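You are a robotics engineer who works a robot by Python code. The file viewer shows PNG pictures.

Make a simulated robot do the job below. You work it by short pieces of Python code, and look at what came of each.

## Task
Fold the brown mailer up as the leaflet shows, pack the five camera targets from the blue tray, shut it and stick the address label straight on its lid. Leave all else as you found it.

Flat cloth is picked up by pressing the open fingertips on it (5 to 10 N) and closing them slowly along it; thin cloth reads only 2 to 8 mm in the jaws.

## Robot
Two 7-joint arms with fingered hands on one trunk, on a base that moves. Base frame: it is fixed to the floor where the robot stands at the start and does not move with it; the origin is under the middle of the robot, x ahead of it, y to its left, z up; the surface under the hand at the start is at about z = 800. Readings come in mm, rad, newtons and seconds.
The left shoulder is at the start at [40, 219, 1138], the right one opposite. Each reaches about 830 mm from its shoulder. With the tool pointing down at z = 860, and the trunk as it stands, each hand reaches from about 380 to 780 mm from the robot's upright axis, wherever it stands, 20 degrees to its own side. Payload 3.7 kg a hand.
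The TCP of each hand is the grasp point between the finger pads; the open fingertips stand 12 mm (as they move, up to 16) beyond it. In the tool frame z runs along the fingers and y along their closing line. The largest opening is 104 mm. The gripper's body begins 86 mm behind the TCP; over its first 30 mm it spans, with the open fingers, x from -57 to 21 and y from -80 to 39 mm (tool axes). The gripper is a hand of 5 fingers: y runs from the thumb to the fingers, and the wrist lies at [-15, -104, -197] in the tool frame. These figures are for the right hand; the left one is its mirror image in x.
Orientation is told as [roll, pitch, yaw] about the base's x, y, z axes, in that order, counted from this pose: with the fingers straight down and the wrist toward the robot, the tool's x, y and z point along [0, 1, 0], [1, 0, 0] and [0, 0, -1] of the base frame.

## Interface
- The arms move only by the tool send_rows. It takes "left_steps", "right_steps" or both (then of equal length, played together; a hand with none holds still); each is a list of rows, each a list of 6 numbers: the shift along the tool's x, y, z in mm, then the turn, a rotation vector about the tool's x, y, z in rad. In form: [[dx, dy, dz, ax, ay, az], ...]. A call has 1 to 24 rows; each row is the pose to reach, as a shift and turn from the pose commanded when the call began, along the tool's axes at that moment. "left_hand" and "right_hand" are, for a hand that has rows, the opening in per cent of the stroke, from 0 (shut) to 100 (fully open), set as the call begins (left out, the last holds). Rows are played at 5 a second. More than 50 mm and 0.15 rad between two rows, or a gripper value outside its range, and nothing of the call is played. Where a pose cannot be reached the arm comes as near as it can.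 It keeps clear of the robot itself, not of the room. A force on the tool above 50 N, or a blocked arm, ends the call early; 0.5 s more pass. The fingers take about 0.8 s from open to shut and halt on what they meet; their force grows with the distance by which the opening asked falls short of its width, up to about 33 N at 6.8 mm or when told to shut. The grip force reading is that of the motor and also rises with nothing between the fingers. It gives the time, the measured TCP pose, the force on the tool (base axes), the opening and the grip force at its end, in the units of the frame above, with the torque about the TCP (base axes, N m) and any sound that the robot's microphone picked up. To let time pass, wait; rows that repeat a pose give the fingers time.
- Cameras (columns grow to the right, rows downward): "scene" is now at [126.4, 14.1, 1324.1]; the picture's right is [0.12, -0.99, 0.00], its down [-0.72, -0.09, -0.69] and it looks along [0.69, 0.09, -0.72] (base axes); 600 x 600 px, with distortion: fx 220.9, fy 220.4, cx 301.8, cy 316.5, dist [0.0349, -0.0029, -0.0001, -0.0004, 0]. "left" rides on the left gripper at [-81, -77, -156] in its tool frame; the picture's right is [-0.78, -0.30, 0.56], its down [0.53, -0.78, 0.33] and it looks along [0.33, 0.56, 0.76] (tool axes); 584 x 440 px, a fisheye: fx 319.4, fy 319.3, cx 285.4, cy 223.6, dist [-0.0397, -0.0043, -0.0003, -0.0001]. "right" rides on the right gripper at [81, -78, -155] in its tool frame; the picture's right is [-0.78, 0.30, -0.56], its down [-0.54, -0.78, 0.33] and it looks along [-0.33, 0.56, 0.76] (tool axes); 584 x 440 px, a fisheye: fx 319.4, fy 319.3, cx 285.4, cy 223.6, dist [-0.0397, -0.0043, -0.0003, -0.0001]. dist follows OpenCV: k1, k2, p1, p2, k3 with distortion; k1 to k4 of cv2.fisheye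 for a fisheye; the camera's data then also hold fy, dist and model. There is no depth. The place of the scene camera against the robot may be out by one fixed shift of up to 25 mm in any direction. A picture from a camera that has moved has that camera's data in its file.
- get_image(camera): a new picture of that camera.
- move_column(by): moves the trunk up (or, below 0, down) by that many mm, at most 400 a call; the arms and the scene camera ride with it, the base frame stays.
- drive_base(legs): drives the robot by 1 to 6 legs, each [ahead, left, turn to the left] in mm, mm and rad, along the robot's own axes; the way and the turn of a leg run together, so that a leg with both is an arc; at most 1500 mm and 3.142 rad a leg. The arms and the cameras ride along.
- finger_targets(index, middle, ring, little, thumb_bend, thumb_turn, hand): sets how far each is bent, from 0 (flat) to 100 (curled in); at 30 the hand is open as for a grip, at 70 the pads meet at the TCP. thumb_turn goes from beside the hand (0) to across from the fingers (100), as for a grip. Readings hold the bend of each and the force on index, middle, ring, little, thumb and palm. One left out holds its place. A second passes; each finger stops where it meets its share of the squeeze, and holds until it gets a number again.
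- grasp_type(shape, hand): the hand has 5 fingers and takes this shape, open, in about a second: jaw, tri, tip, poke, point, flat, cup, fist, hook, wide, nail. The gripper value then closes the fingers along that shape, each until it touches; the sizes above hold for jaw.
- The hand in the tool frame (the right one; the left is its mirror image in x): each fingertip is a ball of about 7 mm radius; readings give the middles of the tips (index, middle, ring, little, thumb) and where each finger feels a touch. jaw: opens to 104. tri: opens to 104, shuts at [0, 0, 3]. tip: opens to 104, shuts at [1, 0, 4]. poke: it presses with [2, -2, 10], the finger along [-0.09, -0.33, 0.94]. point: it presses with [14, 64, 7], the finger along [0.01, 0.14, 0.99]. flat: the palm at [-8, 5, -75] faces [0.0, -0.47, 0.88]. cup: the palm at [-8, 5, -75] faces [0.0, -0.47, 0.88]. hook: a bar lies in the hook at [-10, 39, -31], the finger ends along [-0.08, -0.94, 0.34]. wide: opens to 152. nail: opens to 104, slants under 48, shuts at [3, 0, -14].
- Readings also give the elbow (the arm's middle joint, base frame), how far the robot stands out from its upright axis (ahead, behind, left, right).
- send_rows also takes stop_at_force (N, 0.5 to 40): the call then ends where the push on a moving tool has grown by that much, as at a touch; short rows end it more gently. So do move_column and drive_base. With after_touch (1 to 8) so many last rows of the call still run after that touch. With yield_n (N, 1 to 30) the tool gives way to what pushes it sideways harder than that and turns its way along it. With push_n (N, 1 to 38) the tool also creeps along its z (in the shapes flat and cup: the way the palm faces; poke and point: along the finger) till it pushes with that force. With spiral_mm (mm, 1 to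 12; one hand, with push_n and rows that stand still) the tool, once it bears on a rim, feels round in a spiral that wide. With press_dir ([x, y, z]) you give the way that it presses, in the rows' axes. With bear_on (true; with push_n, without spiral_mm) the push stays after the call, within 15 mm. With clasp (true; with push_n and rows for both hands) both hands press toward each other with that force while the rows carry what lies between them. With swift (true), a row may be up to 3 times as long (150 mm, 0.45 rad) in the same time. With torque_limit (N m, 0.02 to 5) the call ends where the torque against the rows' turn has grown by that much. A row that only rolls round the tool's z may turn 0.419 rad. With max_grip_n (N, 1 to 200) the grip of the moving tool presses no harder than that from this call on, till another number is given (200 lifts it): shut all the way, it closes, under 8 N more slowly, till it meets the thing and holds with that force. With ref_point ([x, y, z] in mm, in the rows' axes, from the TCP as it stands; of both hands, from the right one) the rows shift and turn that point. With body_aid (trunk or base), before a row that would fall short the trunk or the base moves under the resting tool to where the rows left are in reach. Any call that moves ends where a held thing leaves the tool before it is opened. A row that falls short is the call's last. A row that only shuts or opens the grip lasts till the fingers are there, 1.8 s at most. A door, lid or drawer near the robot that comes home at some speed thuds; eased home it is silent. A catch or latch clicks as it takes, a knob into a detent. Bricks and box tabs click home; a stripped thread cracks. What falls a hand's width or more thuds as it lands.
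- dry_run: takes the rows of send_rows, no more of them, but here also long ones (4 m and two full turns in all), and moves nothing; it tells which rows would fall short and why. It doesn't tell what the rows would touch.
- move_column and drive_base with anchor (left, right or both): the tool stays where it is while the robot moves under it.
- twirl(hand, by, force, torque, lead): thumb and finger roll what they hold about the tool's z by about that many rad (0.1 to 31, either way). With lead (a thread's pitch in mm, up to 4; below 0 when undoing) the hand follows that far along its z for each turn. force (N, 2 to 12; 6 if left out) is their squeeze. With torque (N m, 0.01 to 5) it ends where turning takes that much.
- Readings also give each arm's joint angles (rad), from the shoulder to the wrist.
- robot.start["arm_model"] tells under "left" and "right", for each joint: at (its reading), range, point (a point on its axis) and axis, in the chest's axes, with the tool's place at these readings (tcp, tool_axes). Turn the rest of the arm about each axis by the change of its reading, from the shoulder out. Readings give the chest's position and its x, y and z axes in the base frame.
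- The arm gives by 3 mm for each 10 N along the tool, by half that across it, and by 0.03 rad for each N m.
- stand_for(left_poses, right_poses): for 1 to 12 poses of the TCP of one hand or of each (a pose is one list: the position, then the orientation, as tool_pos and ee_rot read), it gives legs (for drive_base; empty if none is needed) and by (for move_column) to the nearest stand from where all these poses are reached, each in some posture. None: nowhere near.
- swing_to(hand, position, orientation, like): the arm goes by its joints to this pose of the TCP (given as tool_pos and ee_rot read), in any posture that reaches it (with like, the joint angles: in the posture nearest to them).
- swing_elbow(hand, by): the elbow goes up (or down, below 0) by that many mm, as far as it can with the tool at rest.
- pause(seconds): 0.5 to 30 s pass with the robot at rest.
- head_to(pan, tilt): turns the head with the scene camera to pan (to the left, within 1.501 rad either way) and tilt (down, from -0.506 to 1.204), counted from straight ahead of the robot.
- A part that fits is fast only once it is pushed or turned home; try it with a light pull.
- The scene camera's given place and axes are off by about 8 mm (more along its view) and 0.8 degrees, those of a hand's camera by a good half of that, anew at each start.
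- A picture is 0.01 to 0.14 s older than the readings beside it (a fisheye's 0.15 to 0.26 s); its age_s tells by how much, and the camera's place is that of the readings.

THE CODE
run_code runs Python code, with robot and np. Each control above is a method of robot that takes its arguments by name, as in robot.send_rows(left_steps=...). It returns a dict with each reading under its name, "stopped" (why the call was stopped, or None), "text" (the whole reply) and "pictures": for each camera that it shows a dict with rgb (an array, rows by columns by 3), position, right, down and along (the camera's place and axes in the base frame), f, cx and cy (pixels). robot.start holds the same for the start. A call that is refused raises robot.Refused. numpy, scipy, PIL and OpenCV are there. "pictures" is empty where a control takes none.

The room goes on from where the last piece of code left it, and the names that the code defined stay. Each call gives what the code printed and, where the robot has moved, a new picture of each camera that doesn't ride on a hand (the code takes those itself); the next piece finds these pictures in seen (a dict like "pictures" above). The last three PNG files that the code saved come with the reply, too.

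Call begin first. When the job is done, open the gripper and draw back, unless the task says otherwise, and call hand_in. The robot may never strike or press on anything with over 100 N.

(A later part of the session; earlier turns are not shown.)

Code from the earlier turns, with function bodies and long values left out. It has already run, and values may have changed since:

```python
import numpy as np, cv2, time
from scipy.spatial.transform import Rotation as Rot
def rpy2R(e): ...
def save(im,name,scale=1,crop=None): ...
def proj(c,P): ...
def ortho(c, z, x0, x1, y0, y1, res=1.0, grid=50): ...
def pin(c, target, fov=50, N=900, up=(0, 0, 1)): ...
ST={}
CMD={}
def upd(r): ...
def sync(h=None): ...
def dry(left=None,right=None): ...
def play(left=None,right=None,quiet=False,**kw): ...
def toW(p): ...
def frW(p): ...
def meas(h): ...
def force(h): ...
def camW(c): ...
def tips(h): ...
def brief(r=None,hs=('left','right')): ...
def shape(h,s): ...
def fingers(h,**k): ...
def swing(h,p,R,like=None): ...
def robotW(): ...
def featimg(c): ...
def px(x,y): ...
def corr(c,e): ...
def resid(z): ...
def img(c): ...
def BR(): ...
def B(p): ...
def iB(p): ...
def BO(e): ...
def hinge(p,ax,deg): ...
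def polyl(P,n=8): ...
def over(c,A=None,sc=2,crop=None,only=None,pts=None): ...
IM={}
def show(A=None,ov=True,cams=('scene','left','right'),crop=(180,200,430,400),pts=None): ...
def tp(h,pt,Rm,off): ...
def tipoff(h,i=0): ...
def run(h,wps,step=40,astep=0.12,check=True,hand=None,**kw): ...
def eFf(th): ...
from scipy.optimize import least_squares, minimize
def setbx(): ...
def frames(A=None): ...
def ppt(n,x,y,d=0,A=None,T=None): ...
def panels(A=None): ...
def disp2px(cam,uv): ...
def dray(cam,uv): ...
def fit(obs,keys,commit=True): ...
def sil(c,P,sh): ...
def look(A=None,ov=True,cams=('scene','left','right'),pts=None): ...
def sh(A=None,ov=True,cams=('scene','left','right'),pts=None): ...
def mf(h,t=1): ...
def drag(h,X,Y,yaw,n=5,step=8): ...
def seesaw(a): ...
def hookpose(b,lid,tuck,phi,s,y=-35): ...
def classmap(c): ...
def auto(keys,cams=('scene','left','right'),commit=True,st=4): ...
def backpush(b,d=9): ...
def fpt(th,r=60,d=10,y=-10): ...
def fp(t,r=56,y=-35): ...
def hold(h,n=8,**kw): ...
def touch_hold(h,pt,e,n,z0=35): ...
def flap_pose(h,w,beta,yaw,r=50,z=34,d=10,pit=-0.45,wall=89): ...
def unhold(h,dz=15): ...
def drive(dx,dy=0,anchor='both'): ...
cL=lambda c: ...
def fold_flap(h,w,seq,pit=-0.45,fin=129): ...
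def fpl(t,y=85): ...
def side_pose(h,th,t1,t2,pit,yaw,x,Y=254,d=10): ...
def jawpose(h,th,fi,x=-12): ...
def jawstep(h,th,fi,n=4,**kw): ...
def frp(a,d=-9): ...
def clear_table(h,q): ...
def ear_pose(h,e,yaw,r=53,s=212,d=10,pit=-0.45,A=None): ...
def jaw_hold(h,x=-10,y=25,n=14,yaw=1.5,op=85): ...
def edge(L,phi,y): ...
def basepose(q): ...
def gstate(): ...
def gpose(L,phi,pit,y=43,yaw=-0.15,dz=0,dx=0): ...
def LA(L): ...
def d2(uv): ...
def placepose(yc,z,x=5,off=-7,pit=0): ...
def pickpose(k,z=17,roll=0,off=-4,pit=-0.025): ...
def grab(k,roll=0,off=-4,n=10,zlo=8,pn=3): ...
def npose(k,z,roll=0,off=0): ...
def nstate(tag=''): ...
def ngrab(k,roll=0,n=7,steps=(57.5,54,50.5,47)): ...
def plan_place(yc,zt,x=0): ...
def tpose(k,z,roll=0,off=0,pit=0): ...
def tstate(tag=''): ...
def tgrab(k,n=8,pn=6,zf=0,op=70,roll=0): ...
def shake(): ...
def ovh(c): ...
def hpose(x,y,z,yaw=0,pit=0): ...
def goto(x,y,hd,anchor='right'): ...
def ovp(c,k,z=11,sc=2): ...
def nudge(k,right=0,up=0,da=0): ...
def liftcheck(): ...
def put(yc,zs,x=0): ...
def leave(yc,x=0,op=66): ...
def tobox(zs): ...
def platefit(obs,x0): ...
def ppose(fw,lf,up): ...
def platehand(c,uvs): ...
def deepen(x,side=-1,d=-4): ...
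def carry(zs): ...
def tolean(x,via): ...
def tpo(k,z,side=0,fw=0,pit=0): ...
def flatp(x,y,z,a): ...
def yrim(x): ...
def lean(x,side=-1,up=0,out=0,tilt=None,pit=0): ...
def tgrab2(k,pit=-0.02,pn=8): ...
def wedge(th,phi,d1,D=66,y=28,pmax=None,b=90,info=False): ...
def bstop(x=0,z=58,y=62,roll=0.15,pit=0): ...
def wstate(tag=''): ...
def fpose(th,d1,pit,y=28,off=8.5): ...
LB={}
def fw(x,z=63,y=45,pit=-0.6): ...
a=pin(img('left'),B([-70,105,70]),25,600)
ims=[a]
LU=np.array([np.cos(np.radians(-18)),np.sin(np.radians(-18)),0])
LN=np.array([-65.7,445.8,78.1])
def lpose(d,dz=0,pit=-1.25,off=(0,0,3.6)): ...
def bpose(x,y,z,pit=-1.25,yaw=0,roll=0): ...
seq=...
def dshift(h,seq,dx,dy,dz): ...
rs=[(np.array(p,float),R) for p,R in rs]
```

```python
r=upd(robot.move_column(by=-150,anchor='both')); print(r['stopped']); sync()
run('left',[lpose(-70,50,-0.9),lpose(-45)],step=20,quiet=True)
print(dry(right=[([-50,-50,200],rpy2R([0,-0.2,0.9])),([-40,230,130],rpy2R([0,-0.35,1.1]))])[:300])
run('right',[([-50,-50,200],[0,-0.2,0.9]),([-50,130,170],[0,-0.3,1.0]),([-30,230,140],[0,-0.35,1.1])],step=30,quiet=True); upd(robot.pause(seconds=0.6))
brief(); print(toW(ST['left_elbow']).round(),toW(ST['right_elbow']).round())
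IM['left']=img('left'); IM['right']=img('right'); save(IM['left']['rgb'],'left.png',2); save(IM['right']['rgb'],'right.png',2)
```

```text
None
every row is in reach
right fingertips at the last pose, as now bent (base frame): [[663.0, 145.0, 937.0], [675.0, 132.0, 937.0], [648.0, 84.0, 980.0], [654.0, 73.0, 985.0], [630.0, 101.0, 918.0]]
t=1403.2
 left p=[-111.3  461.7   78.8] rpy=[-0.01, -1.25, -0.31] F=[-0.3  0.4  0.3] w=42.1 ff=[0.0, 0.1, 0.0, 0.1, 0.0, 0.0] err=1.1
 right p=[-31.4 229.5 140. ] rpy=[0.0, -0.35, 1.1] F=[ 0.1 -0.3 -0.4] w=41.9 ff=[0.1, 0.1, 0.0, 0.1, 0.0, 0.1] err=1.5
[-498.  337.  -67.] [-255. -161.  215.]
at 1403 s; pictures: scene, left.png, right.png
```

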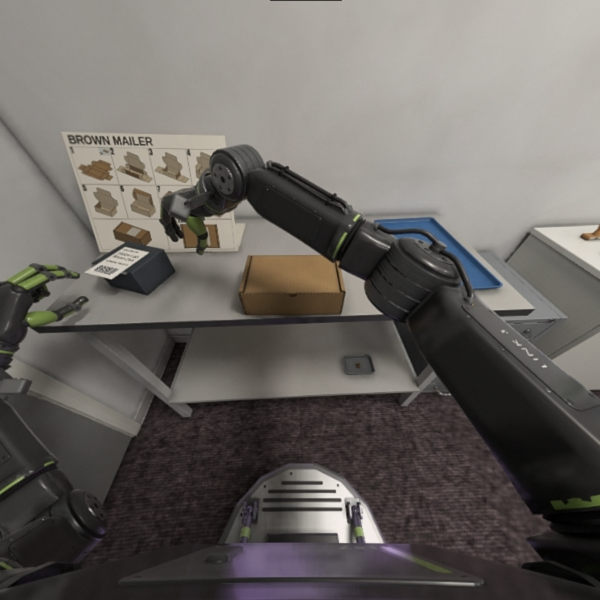

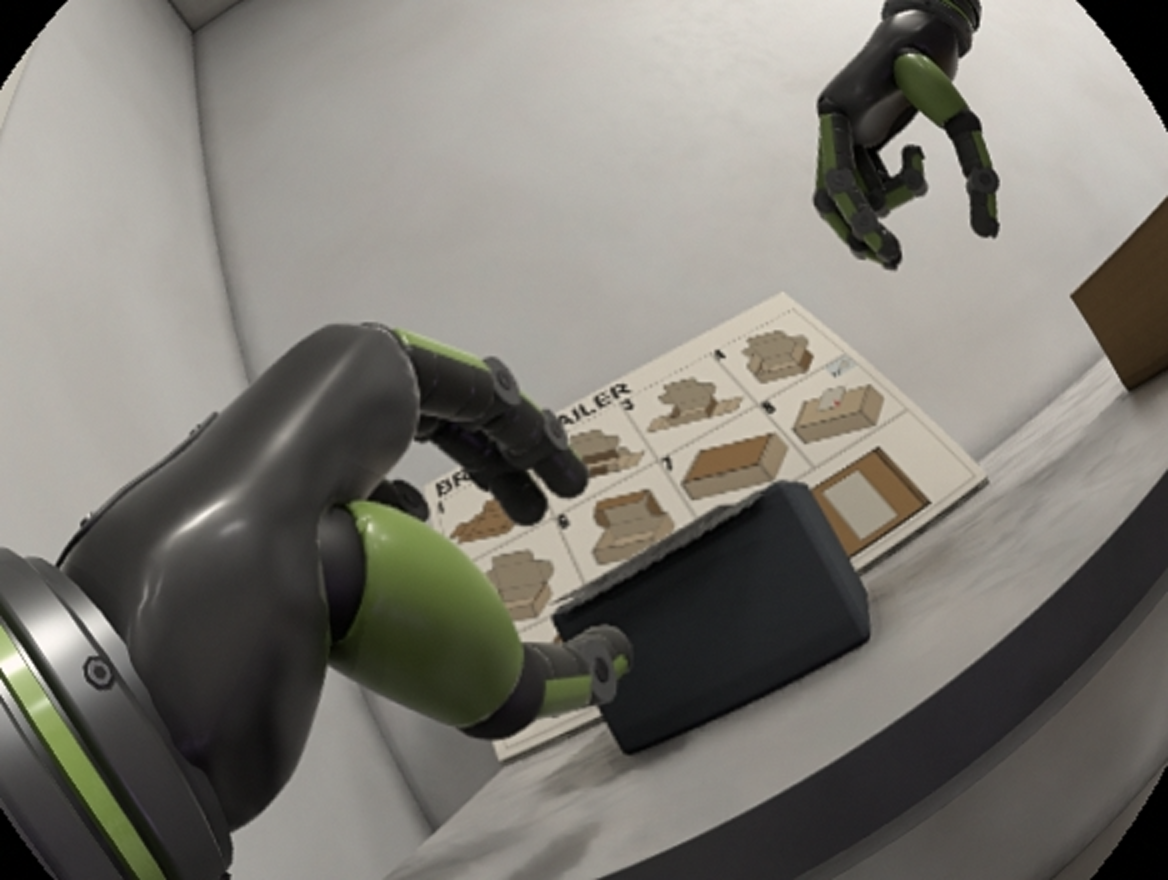

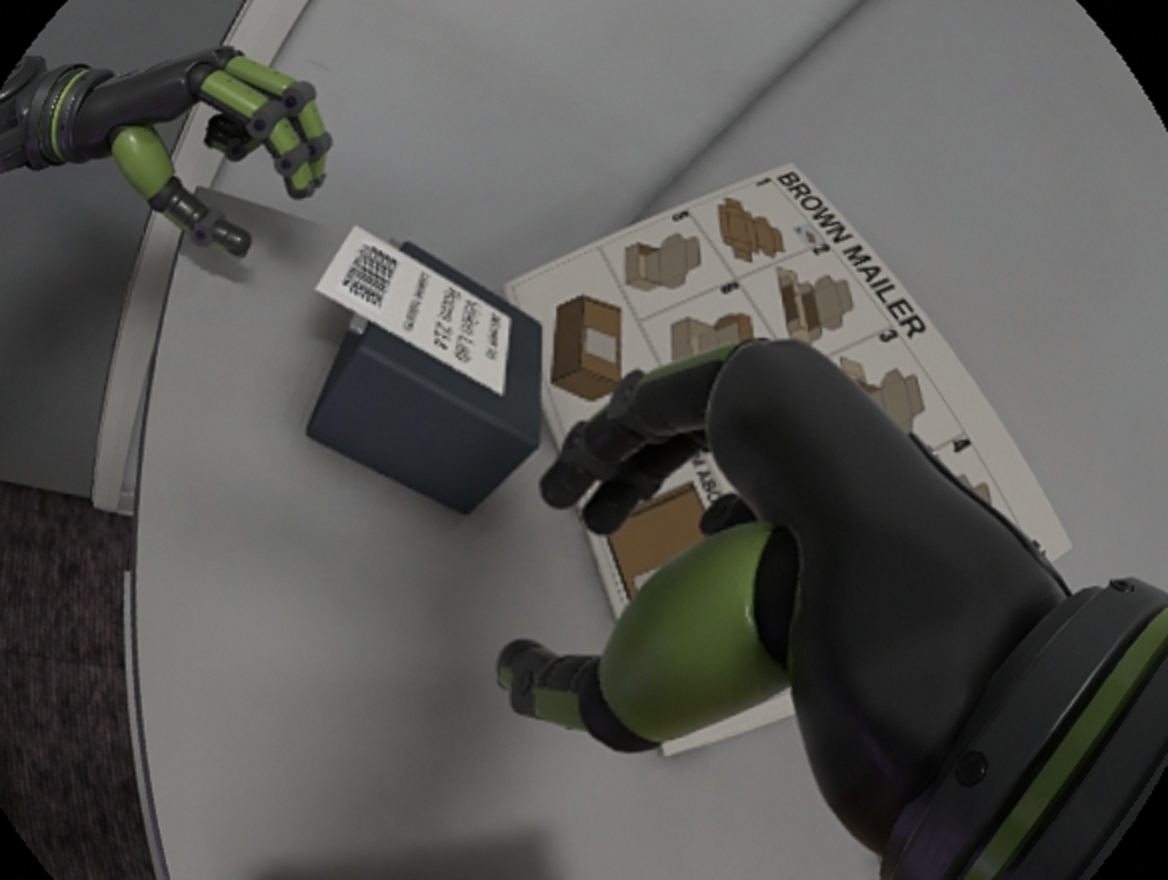

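```python
LC=np.array([LB[k] for k in('FL','FR','NR','NL')])
for c in('left','right'): print(c,((proj(IM[c],LC)+0.5)*2-0.5).round(0).tolist())
sync('left'); run('left',[lpose(-20)],step=8,hand=28,quiet=True); run('left',[lpose(12)],step=5,stop_at_force=2,quiet=True); upd(robot.pause(seconds=0.6))
brief(hs=('left',)); LV=np.array([-LU[1],LU[0],0]); LM=np.array([LU,LV,[0,0,1]]); print(((tips('left')-LN)@LM.T).round(1))
def lview(t=None,fr=30,fl=35,N=700):
    t=meas('left')[0]+meas('left')[1][:,2]*25 if t is None else t
    IM['left']=img('left'); IM['right']=img('right')
    return np.hstack([pin(IM['left'],t,fl,N),pin(IM['right'],t,fr,N)])
save(lview(),'a.png')
```

```text
left [[643.0, 565.0], [762.0, 497.0], [717.0, 500.0], [547.0, 596.0]]
right [[507.0, 315.0], [500.0, 393.0], [314.0, 287.0], [354.0, 223.0]]
t=1406.8
 left p=[-57.9 443.6  79.8] rpy=[-0.01, -1.25, -0.31] F=[ 0.2 -0.3 -0.3] w=28.3 ff=[0.1, 0.1, 0.1, 0.0, 0.0, 0.0] err=0.8
[[ 18.5  -8.4  20.2]
 [ 18.8   9.5  20.6]
 [-46.5  25.5  12.6]
 [-52.5  36.9  13.5]
 [  3.7   0.4 -21. ]]
at 1407 s; pictures: scene, a.png
```

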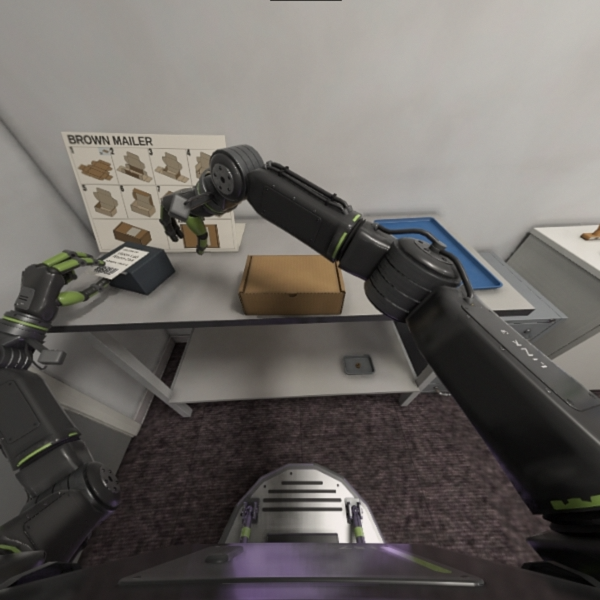

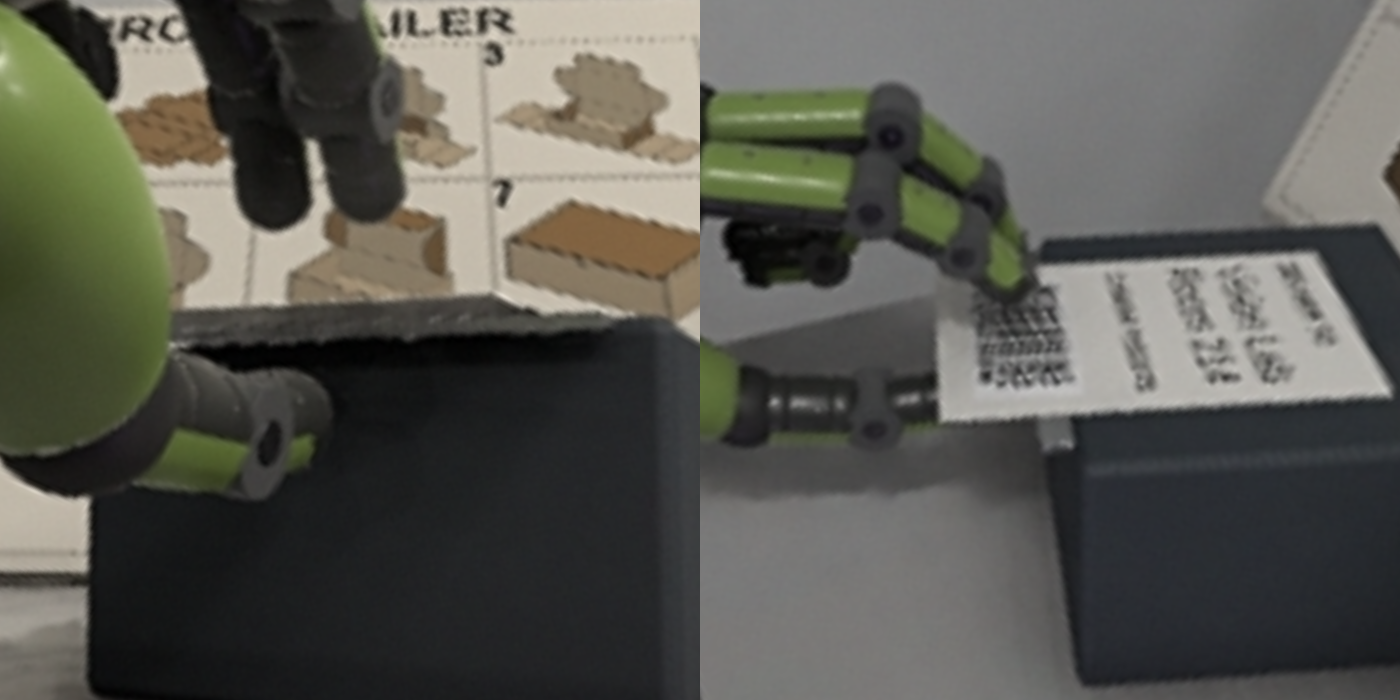

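```python
run('left',[lpose(14,0.5)],quiet=True)
play(left=[CMD['left']]*4,left_hand=8,max_grip_n=5,quiet=True); print(((tips('left')-LN)@LM.T)[[0,1,4]].round(1),ST['left_finger forces'],ST['left_grip_width']); a=lview(N=600)
play(left=[CMD['left']]*6,left_hand=0,max_grip_n=5,quiet=True); print(((tips('left')-LN)@LM.T)[[0,1,4]].round(1),ST['left_finger forces'],ST['left_grip_width'],force('left').round(1),ST.get('left_touch'),ST['left_fingertips'])
save(np.vstack([a,lview(N=600)]),'a.png')
```

```text
[[ 15.8  -9.2  10.8]
 [ 16.5  10.   11.6]
 [  7.8   1.  -10.5]] [0.0, 0.0, 0.1, 0.0, 0.1, 0.1] 7.9
[[14.9 -8.1  6.7]
 [13.1  7.8  8.2]
 [ 9.6  0.6 -5.3]] [2.3, 1.6, 0.0, 0.0, 3.7, 0.0] 0.0 [-0.6 -0.2  0.2] [[-8.5, 1.0, 5.2], [7.5, 0.8, 4.7], None, None, [-0.9, -0.9, 0.8]] [[-8.4, 6.6, 4.1], [7.5, 7.5, 1.9], [24.8, -6.1, -63.2], [36.0, -7.2, -68.1], [0.4, -6.4, 2.8]]
at 1411 s; pictures: scene, a.png
```

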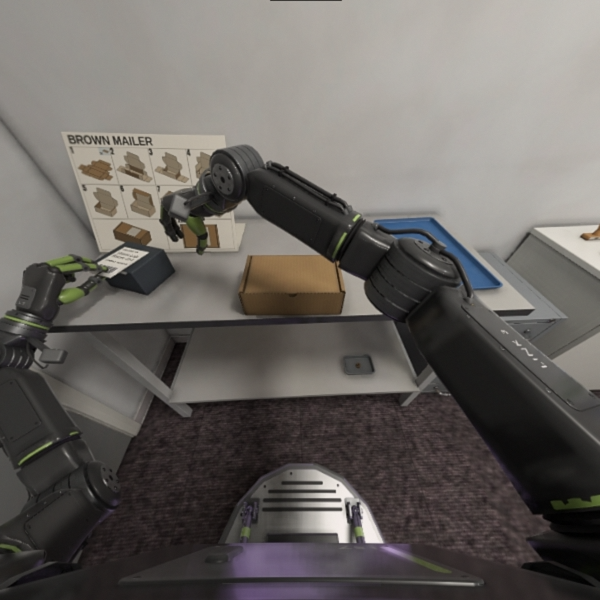

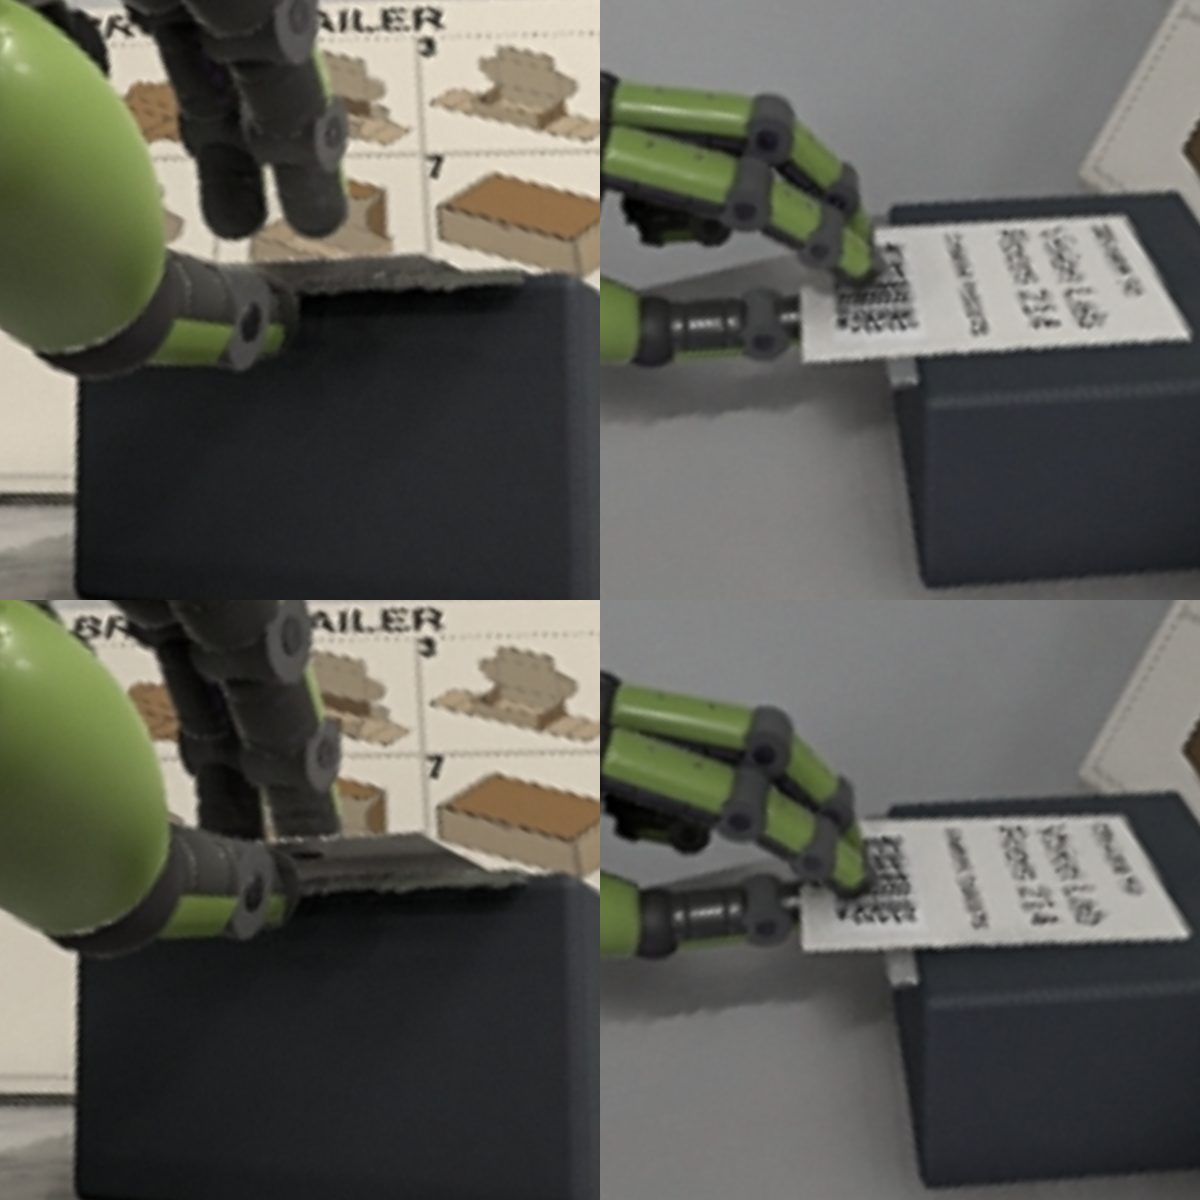

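```python
play(left=[CMD['left']]*4,left_hand=0,max_grip_n=12,quiet=True)
def lstate(tag=''): print(tag,((tips('left')-LN)@LM.T)[[0,1,4]].round(1).tolist(),ST['left_finger forces'],'F',(LM@force('left')).round(1))
lstate('grip'); a=lview(N=600)
run('left',[lpose(14.5,12)],step=2,stop_at_force=3,quiet=True); lstate('up'); print((LM@mf('left',0.8)).round(2))
save(np.vstack([a,lview(N=600)]),'a.png')
```

```text
grip [[13.0, -8.7, 6.9], [14.0, 9.4, 6.1], [8.8, 0.5, -4.9]] [4.9, 4.9, 0.0, 0.0, 9.4, 0.0] F [-0.4 -0.4 -0.9]
up [[14.9, -9.4, 17.6], [15.9, 8.7, 16.8], [11.4, -0.2, 7.4]] [4.8, 4.5, 0.1, 0.1, 9.1, 0.0] F [-0.1 -0.8  0.5]
[-0.1 -0.  -0.1]
at 1414 s; pictures: scene, a.png
```

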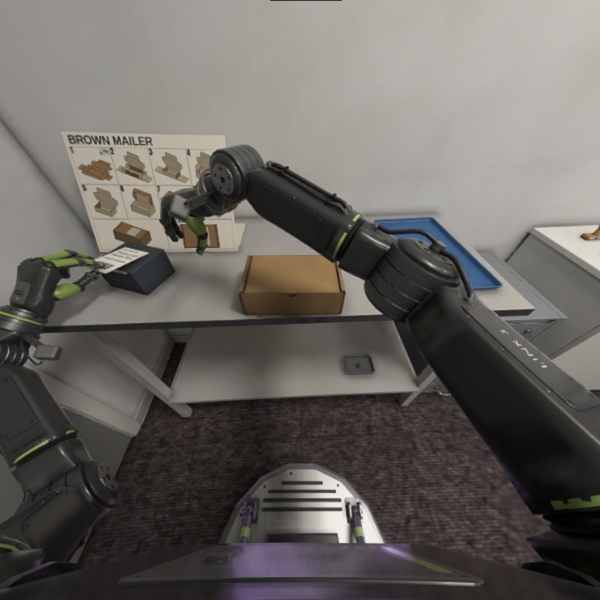

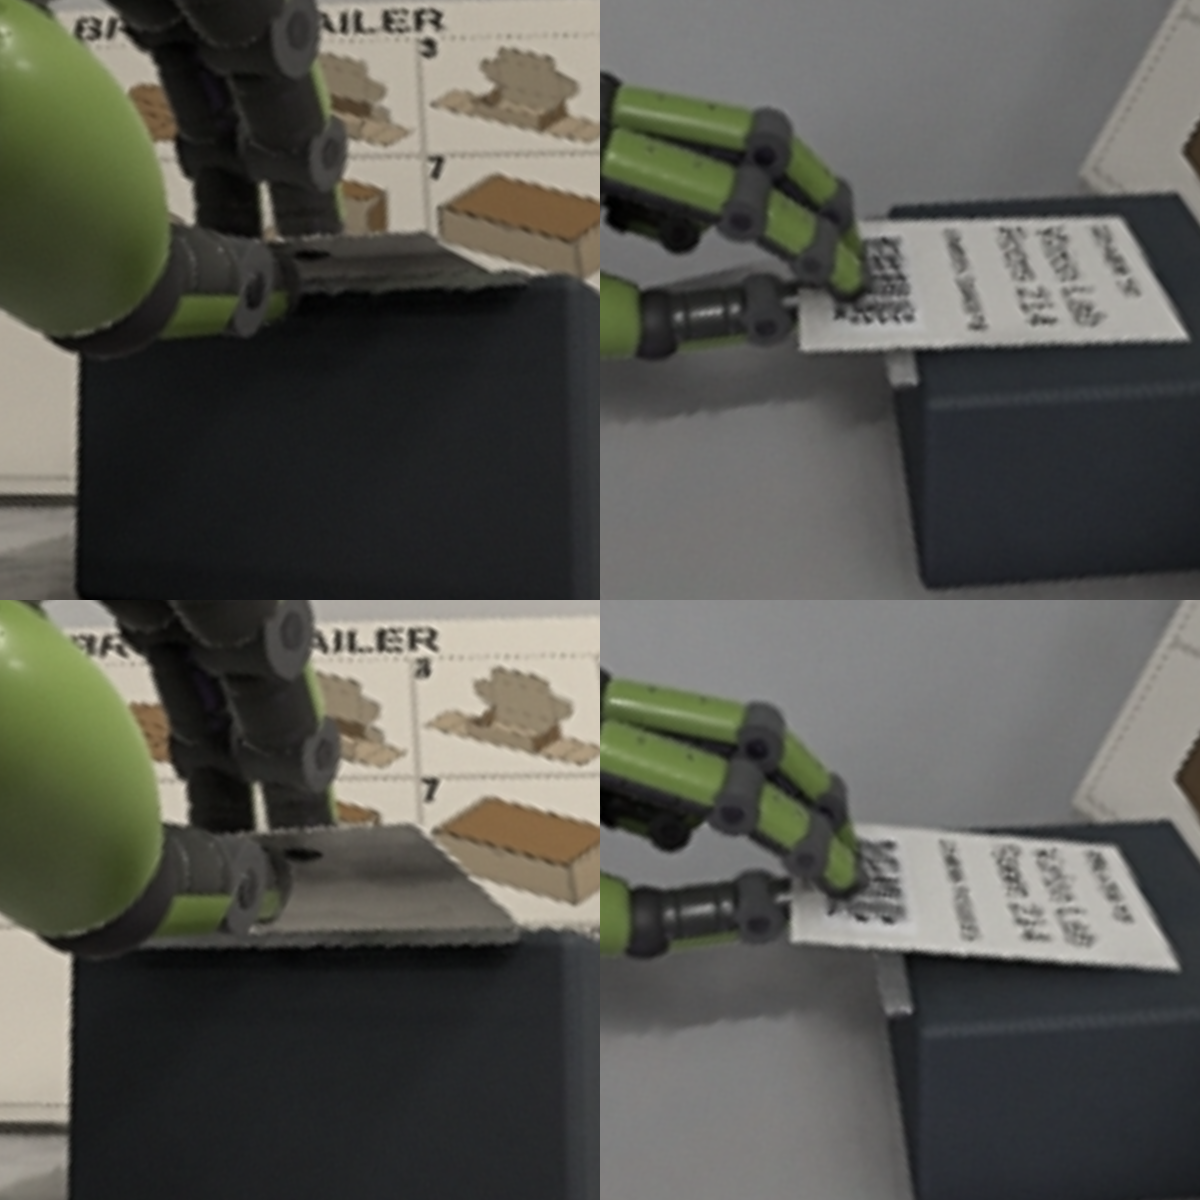

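```python
run('left',[lpose(16,30)],step=3,stop_at_force=3,quiet=True); lstate('30'); upd(robot.pause(seconds=0.6)); a=lview(N=600,fr=36,fl=45)
if not ST['stopped']:
    run('left',[lpose(16,65)],step=4,stop_at_force=3,quiet=True); lstate('65'); upd(robot.pause(seconds=0.8))
save(np.vstack([a,lview(N=600,fr=40,fl=45)]),'a.png')
```

```text
30 [[15.1, -8.5, 35.2], [16.1, 9.6, 34.4], [11.6, 0.7, 25.0]] [4.8, 4.3, 0.0, 0.0, 9.0, 0.1] F [0.  0.3 0.5]
65 [[18.4, -7.3, 69.0], [17.8, 10.5, 67.9], [13.3, 0.5, 58.5]] [4.5, 4.6, 0.0, 0.0, 9.1, 0.0] F [-0.9  0.4 -0.8]
at 1419 s; pictures: scene, a.png
```

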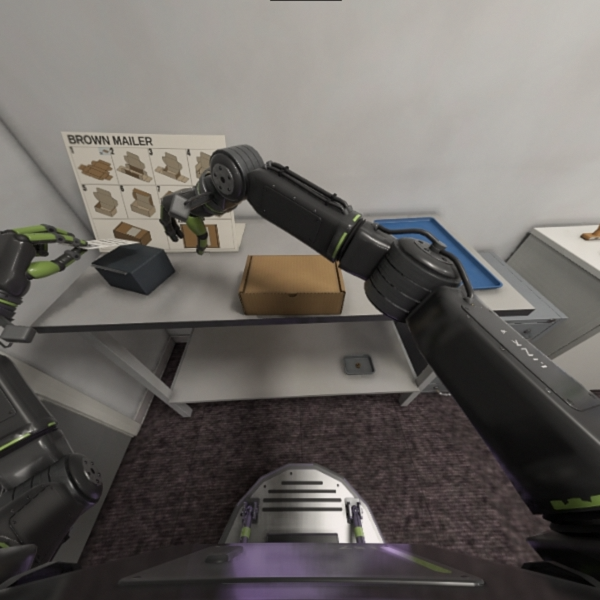

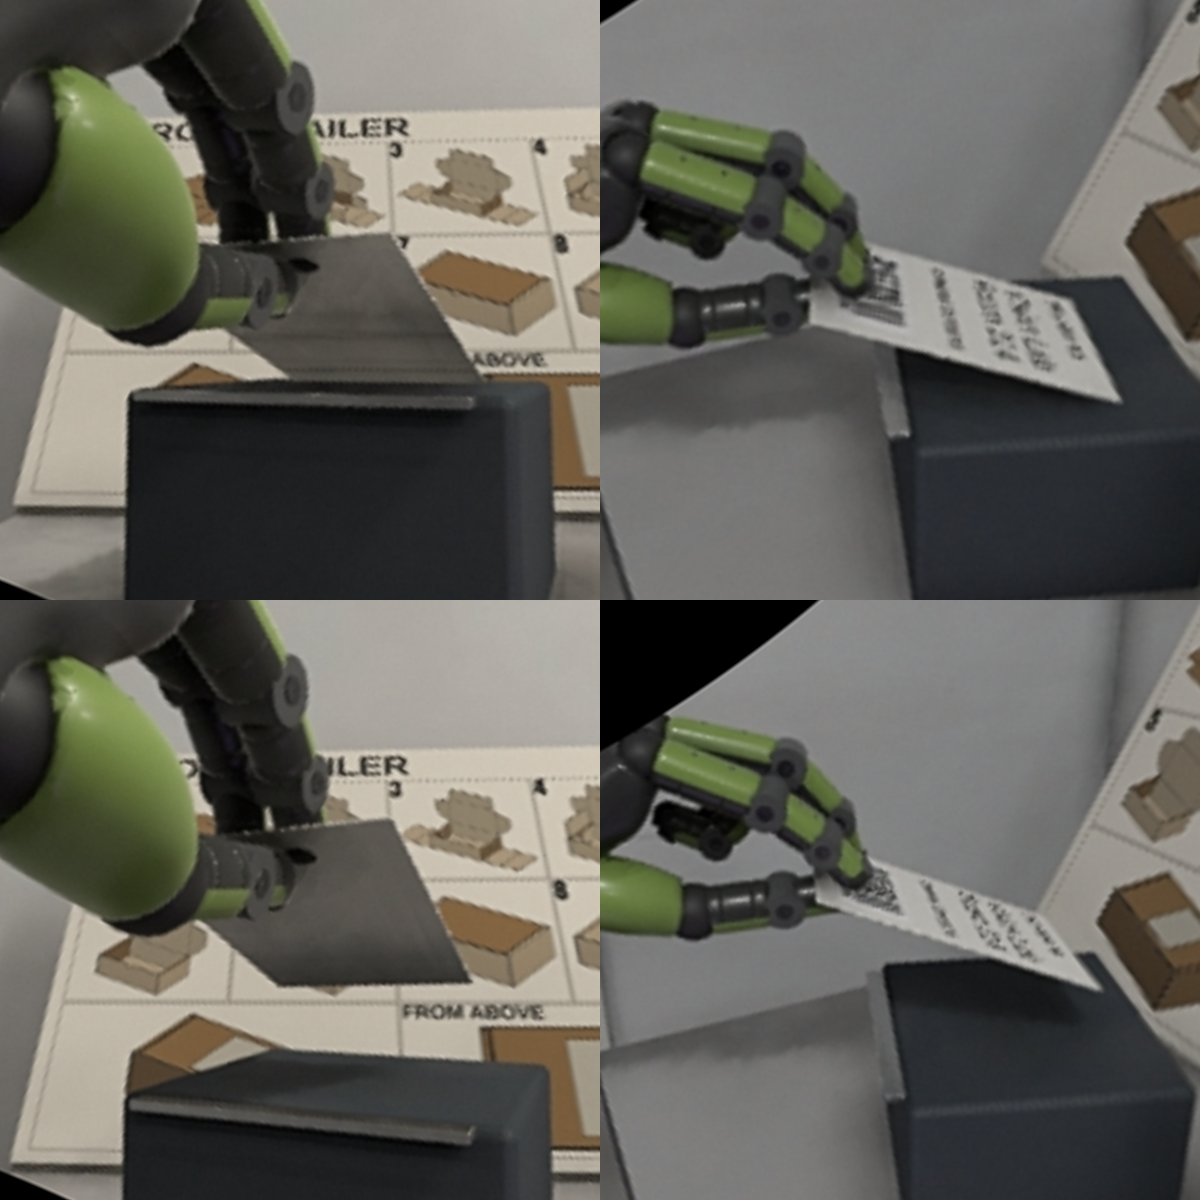

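```python
run('right',[([-50,130,180],[0,-0.3,1.0]),([-30,-60,200],[0,-0.2,1.1]),([20,-170,150],[0,-0.25,1.3])],step=30,quiet=True)
sync('left')
run('left',[lpose(-10,80),bpose(-60,250,160),bpose(-43,-20,150)],step=15,astep=0.05,quiet=True); upd(robot.pause(seconds=0.8)); brief()
print(toW(ST['left_elbow']).round(),toW(ST['right_elbow']).round())
look(); auto(['X','Y','yaw'],commit=False)
```

```text
t=1432.4
 left p=[-92.3 -15.1 152.1] rpy=[-0.01, -1.25, 0.01] F=[-0.1  0.9 -0.5] w=0.3 ff=[4.8, 4.2, 0.1, 0.1, 9.0, 0.0] err=2.4
 right p=[  19.8 -171.2  149.8] rpy=[0.0, -0.25, 1.3] F=[-0.2 -0.4  0.3] w=41.9 ff=[0.1, 0.0, 0.1, 0.0, 0.1, 0.1] err=1.2
[-405.  212.  -65.] [-274. -379.  219.]
{'X': -51.0, 'Y': 3.0, 'yaw': 0.4} loss 46593 -> 45701
at 1432 s; pictures: scene, scene.png, left.png, right.png
```

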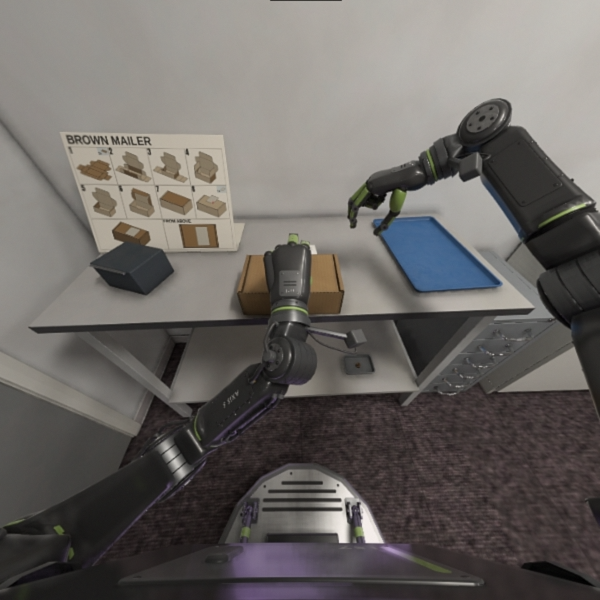

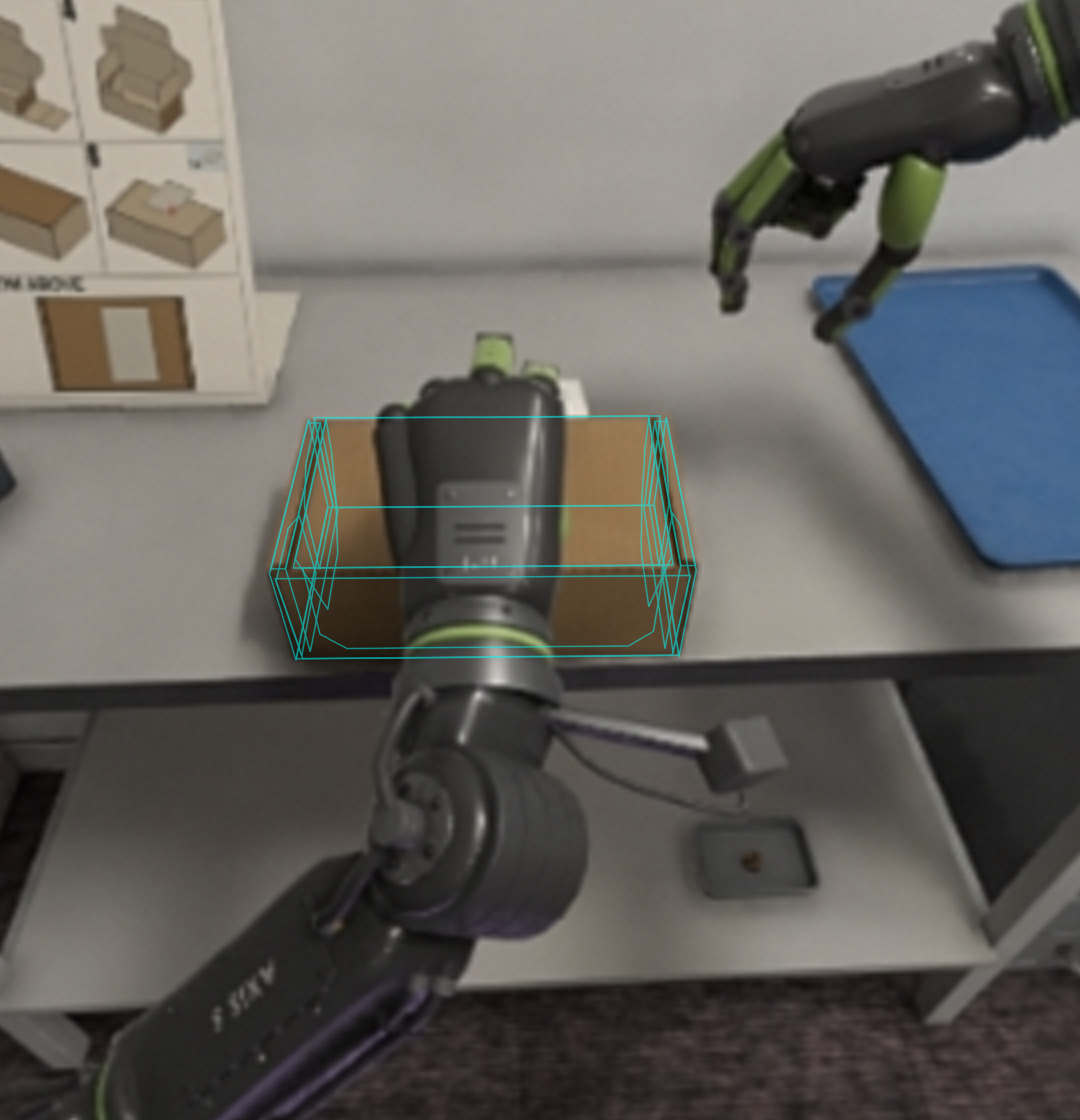

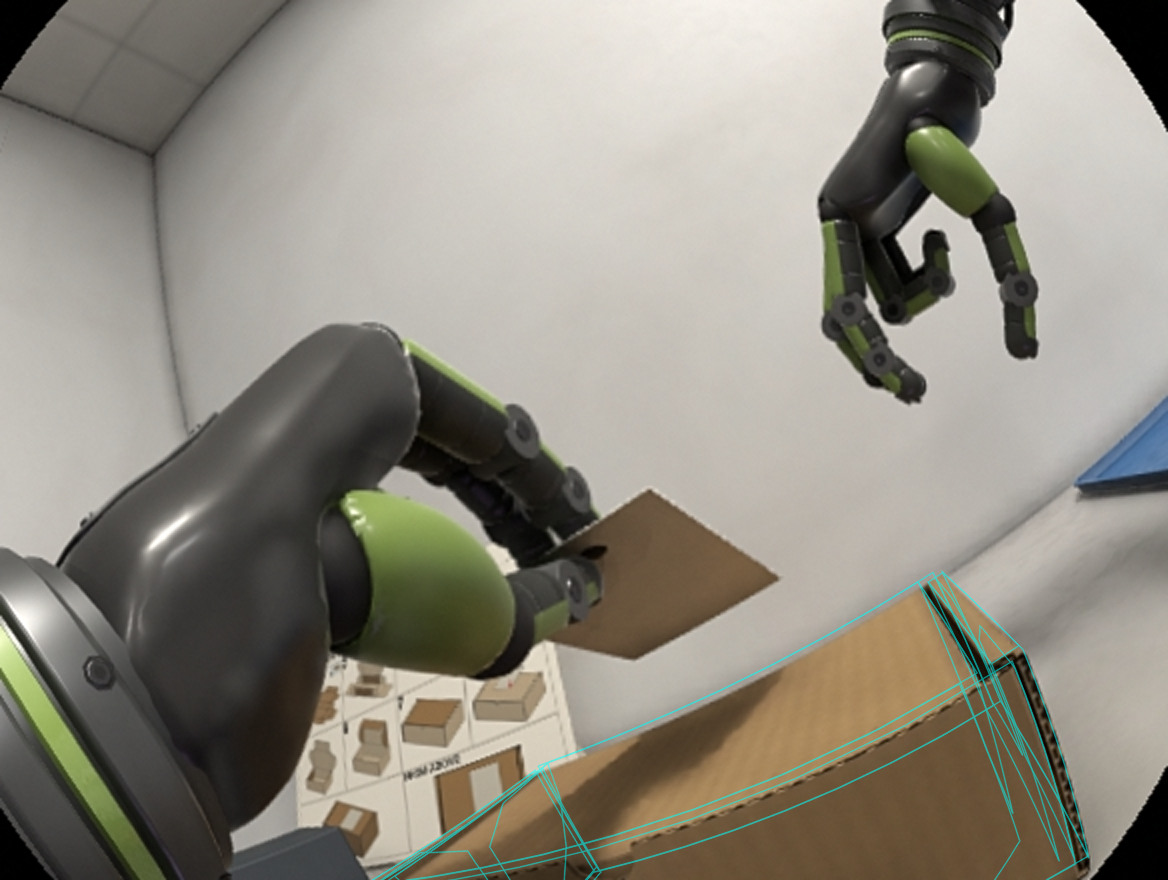

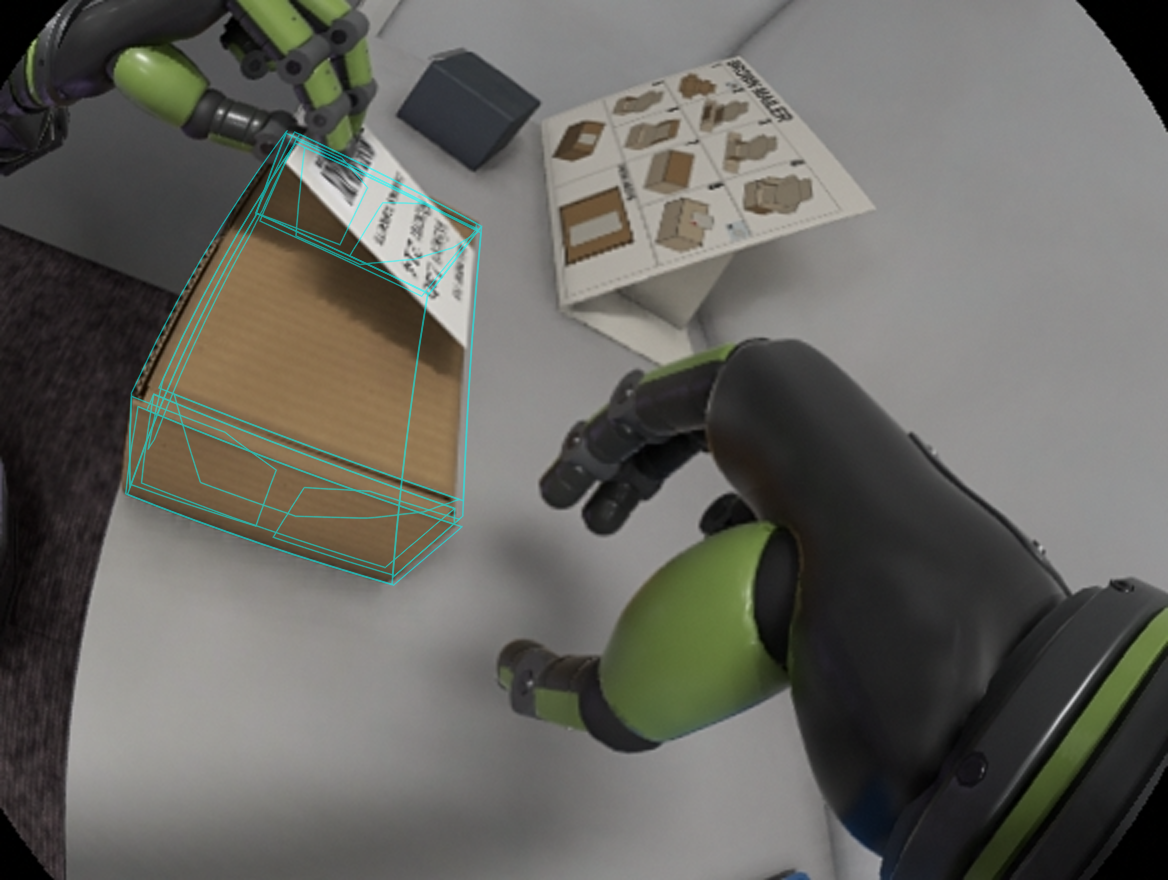

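```python
R1=IM['right']; LL1=IM['left']
run('right',[([65,-50,175],[0,-0.15,1.05])],step=20,quiet=True); upd(robot.pause(seconds=0.8))
R2=img('right'); save(R2['rgb'],'a.png',2); save(R1['rgb'],'b.png',2)
```

```text
at 1436 s; pictures: scene, a.png, b.png
```

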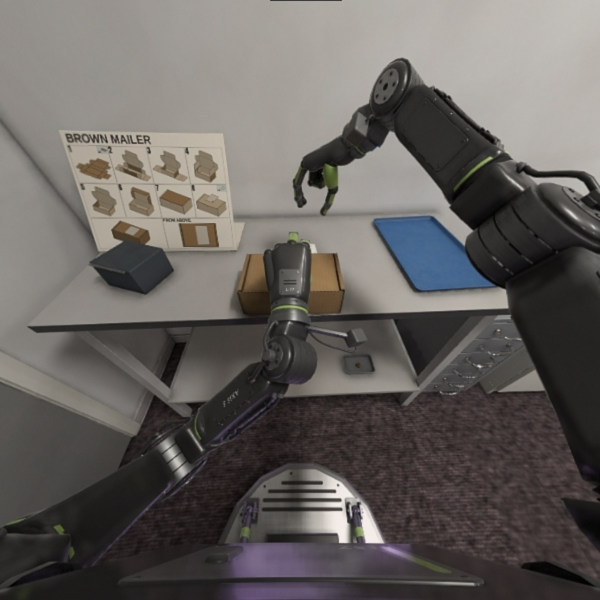

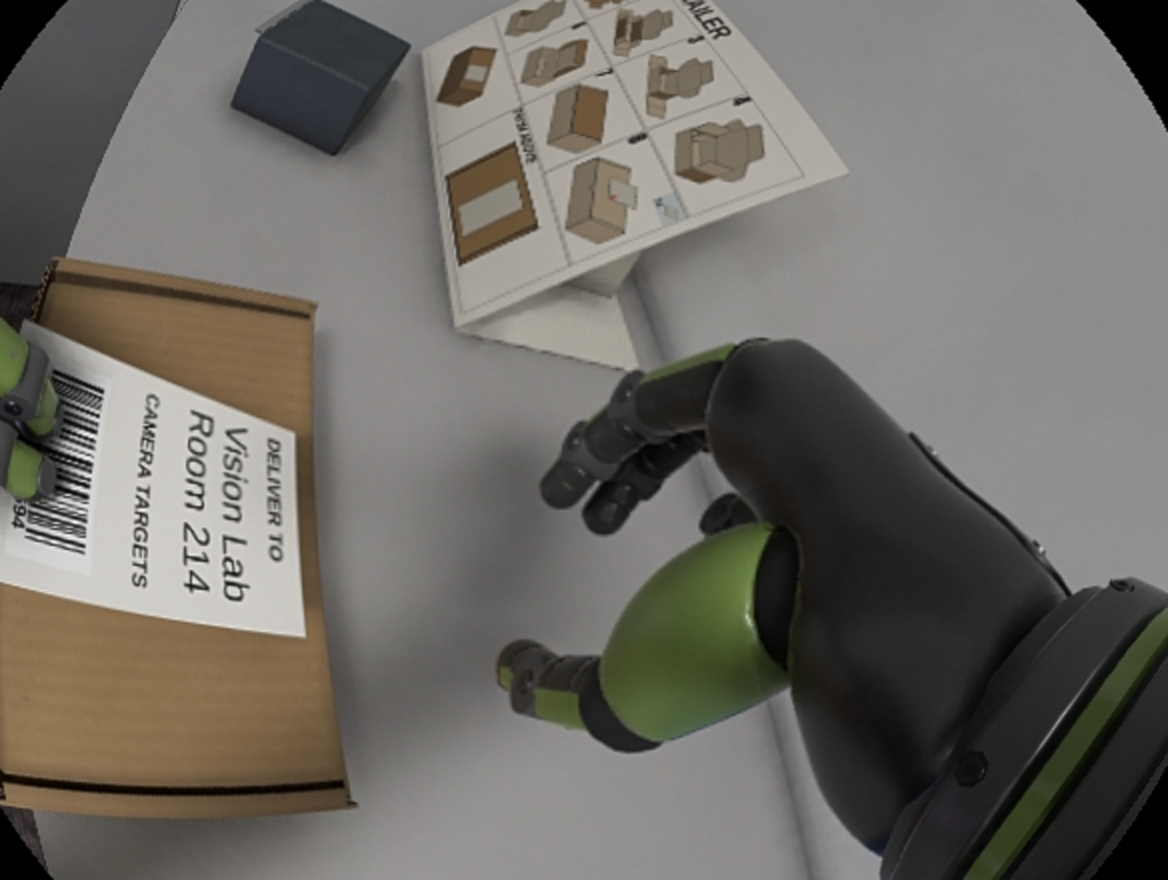

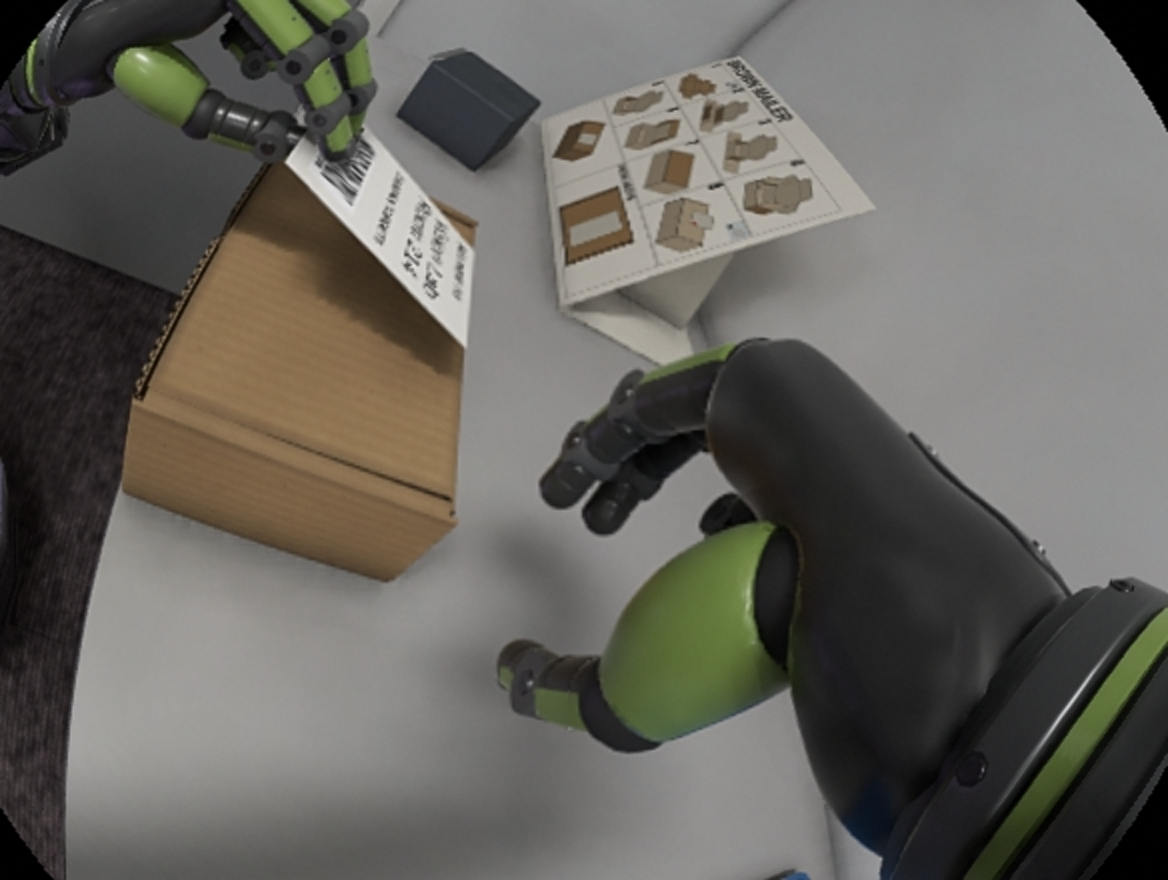

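```python
LL=np.array([[56.5,37.7,0],[56.5,-37.7,0],[-56.5,-37.7,0],[-56.5,37.7,0]])
def labfit(obs,x0=(-45,-17,130,0,20,0)):
    def res(z):
        Rm=Rot.from_euler('xyz',z[3:],degrees=True).as_matrix(); P=z[:3]+LL@Rm.T; r=[]
        for c,uvs in obs:
            for i,uv in enumerate(uvs):
                if uv is not None: r+=list(proj(c,P[i])-d2(uv))
        return r
    s=least_squares(res,x0); Rm=Rot.from_euler('xyz',s.x[3:],degrees=True).as_matrix()
    print(s.x.round(1),'res',np.abs(s.fun).max().round(1),(s.x[:3]+LL@Rm.T).round(1).tolist()); return s.x
o2=(R2,[(295,433),(305,637),None,(24,320)]); o1=(R1,[(473,251),(466,348),(285,160),None]); ol=(LL1,[(633,659),(779,577),(650,489),None])
LF=labfit([o1,o2,ol]); labfit([o1,o2]); labfit([o2,ol]); labfit([o2]); labfit([ol])
print(tips('left')[[0,1,4]].round(1))
save(np.vstack([ortho(c,77,-140,45,-140,140,0.3,20) for c in (R2,R1)]),'a.png')
```

```text
[-49.2 -13.1 133.6  -1.2  22.2  -0.6] res 1.8 [[3.2, 24.1, 111.5], [3.0, -51.3, 113.0], [-101.7, -50.2, 155.6], [-101.5, 25.1, 154.2]]
[-49.5 -14.4 135.5  -0.9  22.   -0.7] res 1.4 [[3.1, 22.6, 113.8], [2.7, -52.7, 114.9], [-102.1, -51.5, 157.2], [-101.7, 23.9, 156.1]]
[-48.8 -13.1 133.4  -1.1  22.4  -0.4] res 1.9 [[3.4, 24.2, 111.3], [3.4, -51.2, 112.6], [-101.1, -50.3, 155.6], [-101.1, 25.0, 154.2]]
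[-49.1 -15.2 137.3  -0.7  22.3  -0.3] res 0.0 [[3.2, 22.3, 115.4], [3.2, -53.1, 116.3], [-101.4, -52.6, 159.1], [-101.4, 22.8, 158.2]]
[-49.9 -13.  132.9  -1.5  22.4  -0.3] res 0.0 [[2.1, 24.5, 110.5], [2.5, -50.9, 112.3], [-101.9, -50.4, 155.4], [-102.3, 25.0, 153.6]]
[[-87.7 -21.5 156.3]
 [-88.5  -4.5 156.5]
 [-92.3 -13.6 146. ]]
at 1436 s; pictures: a.png
```

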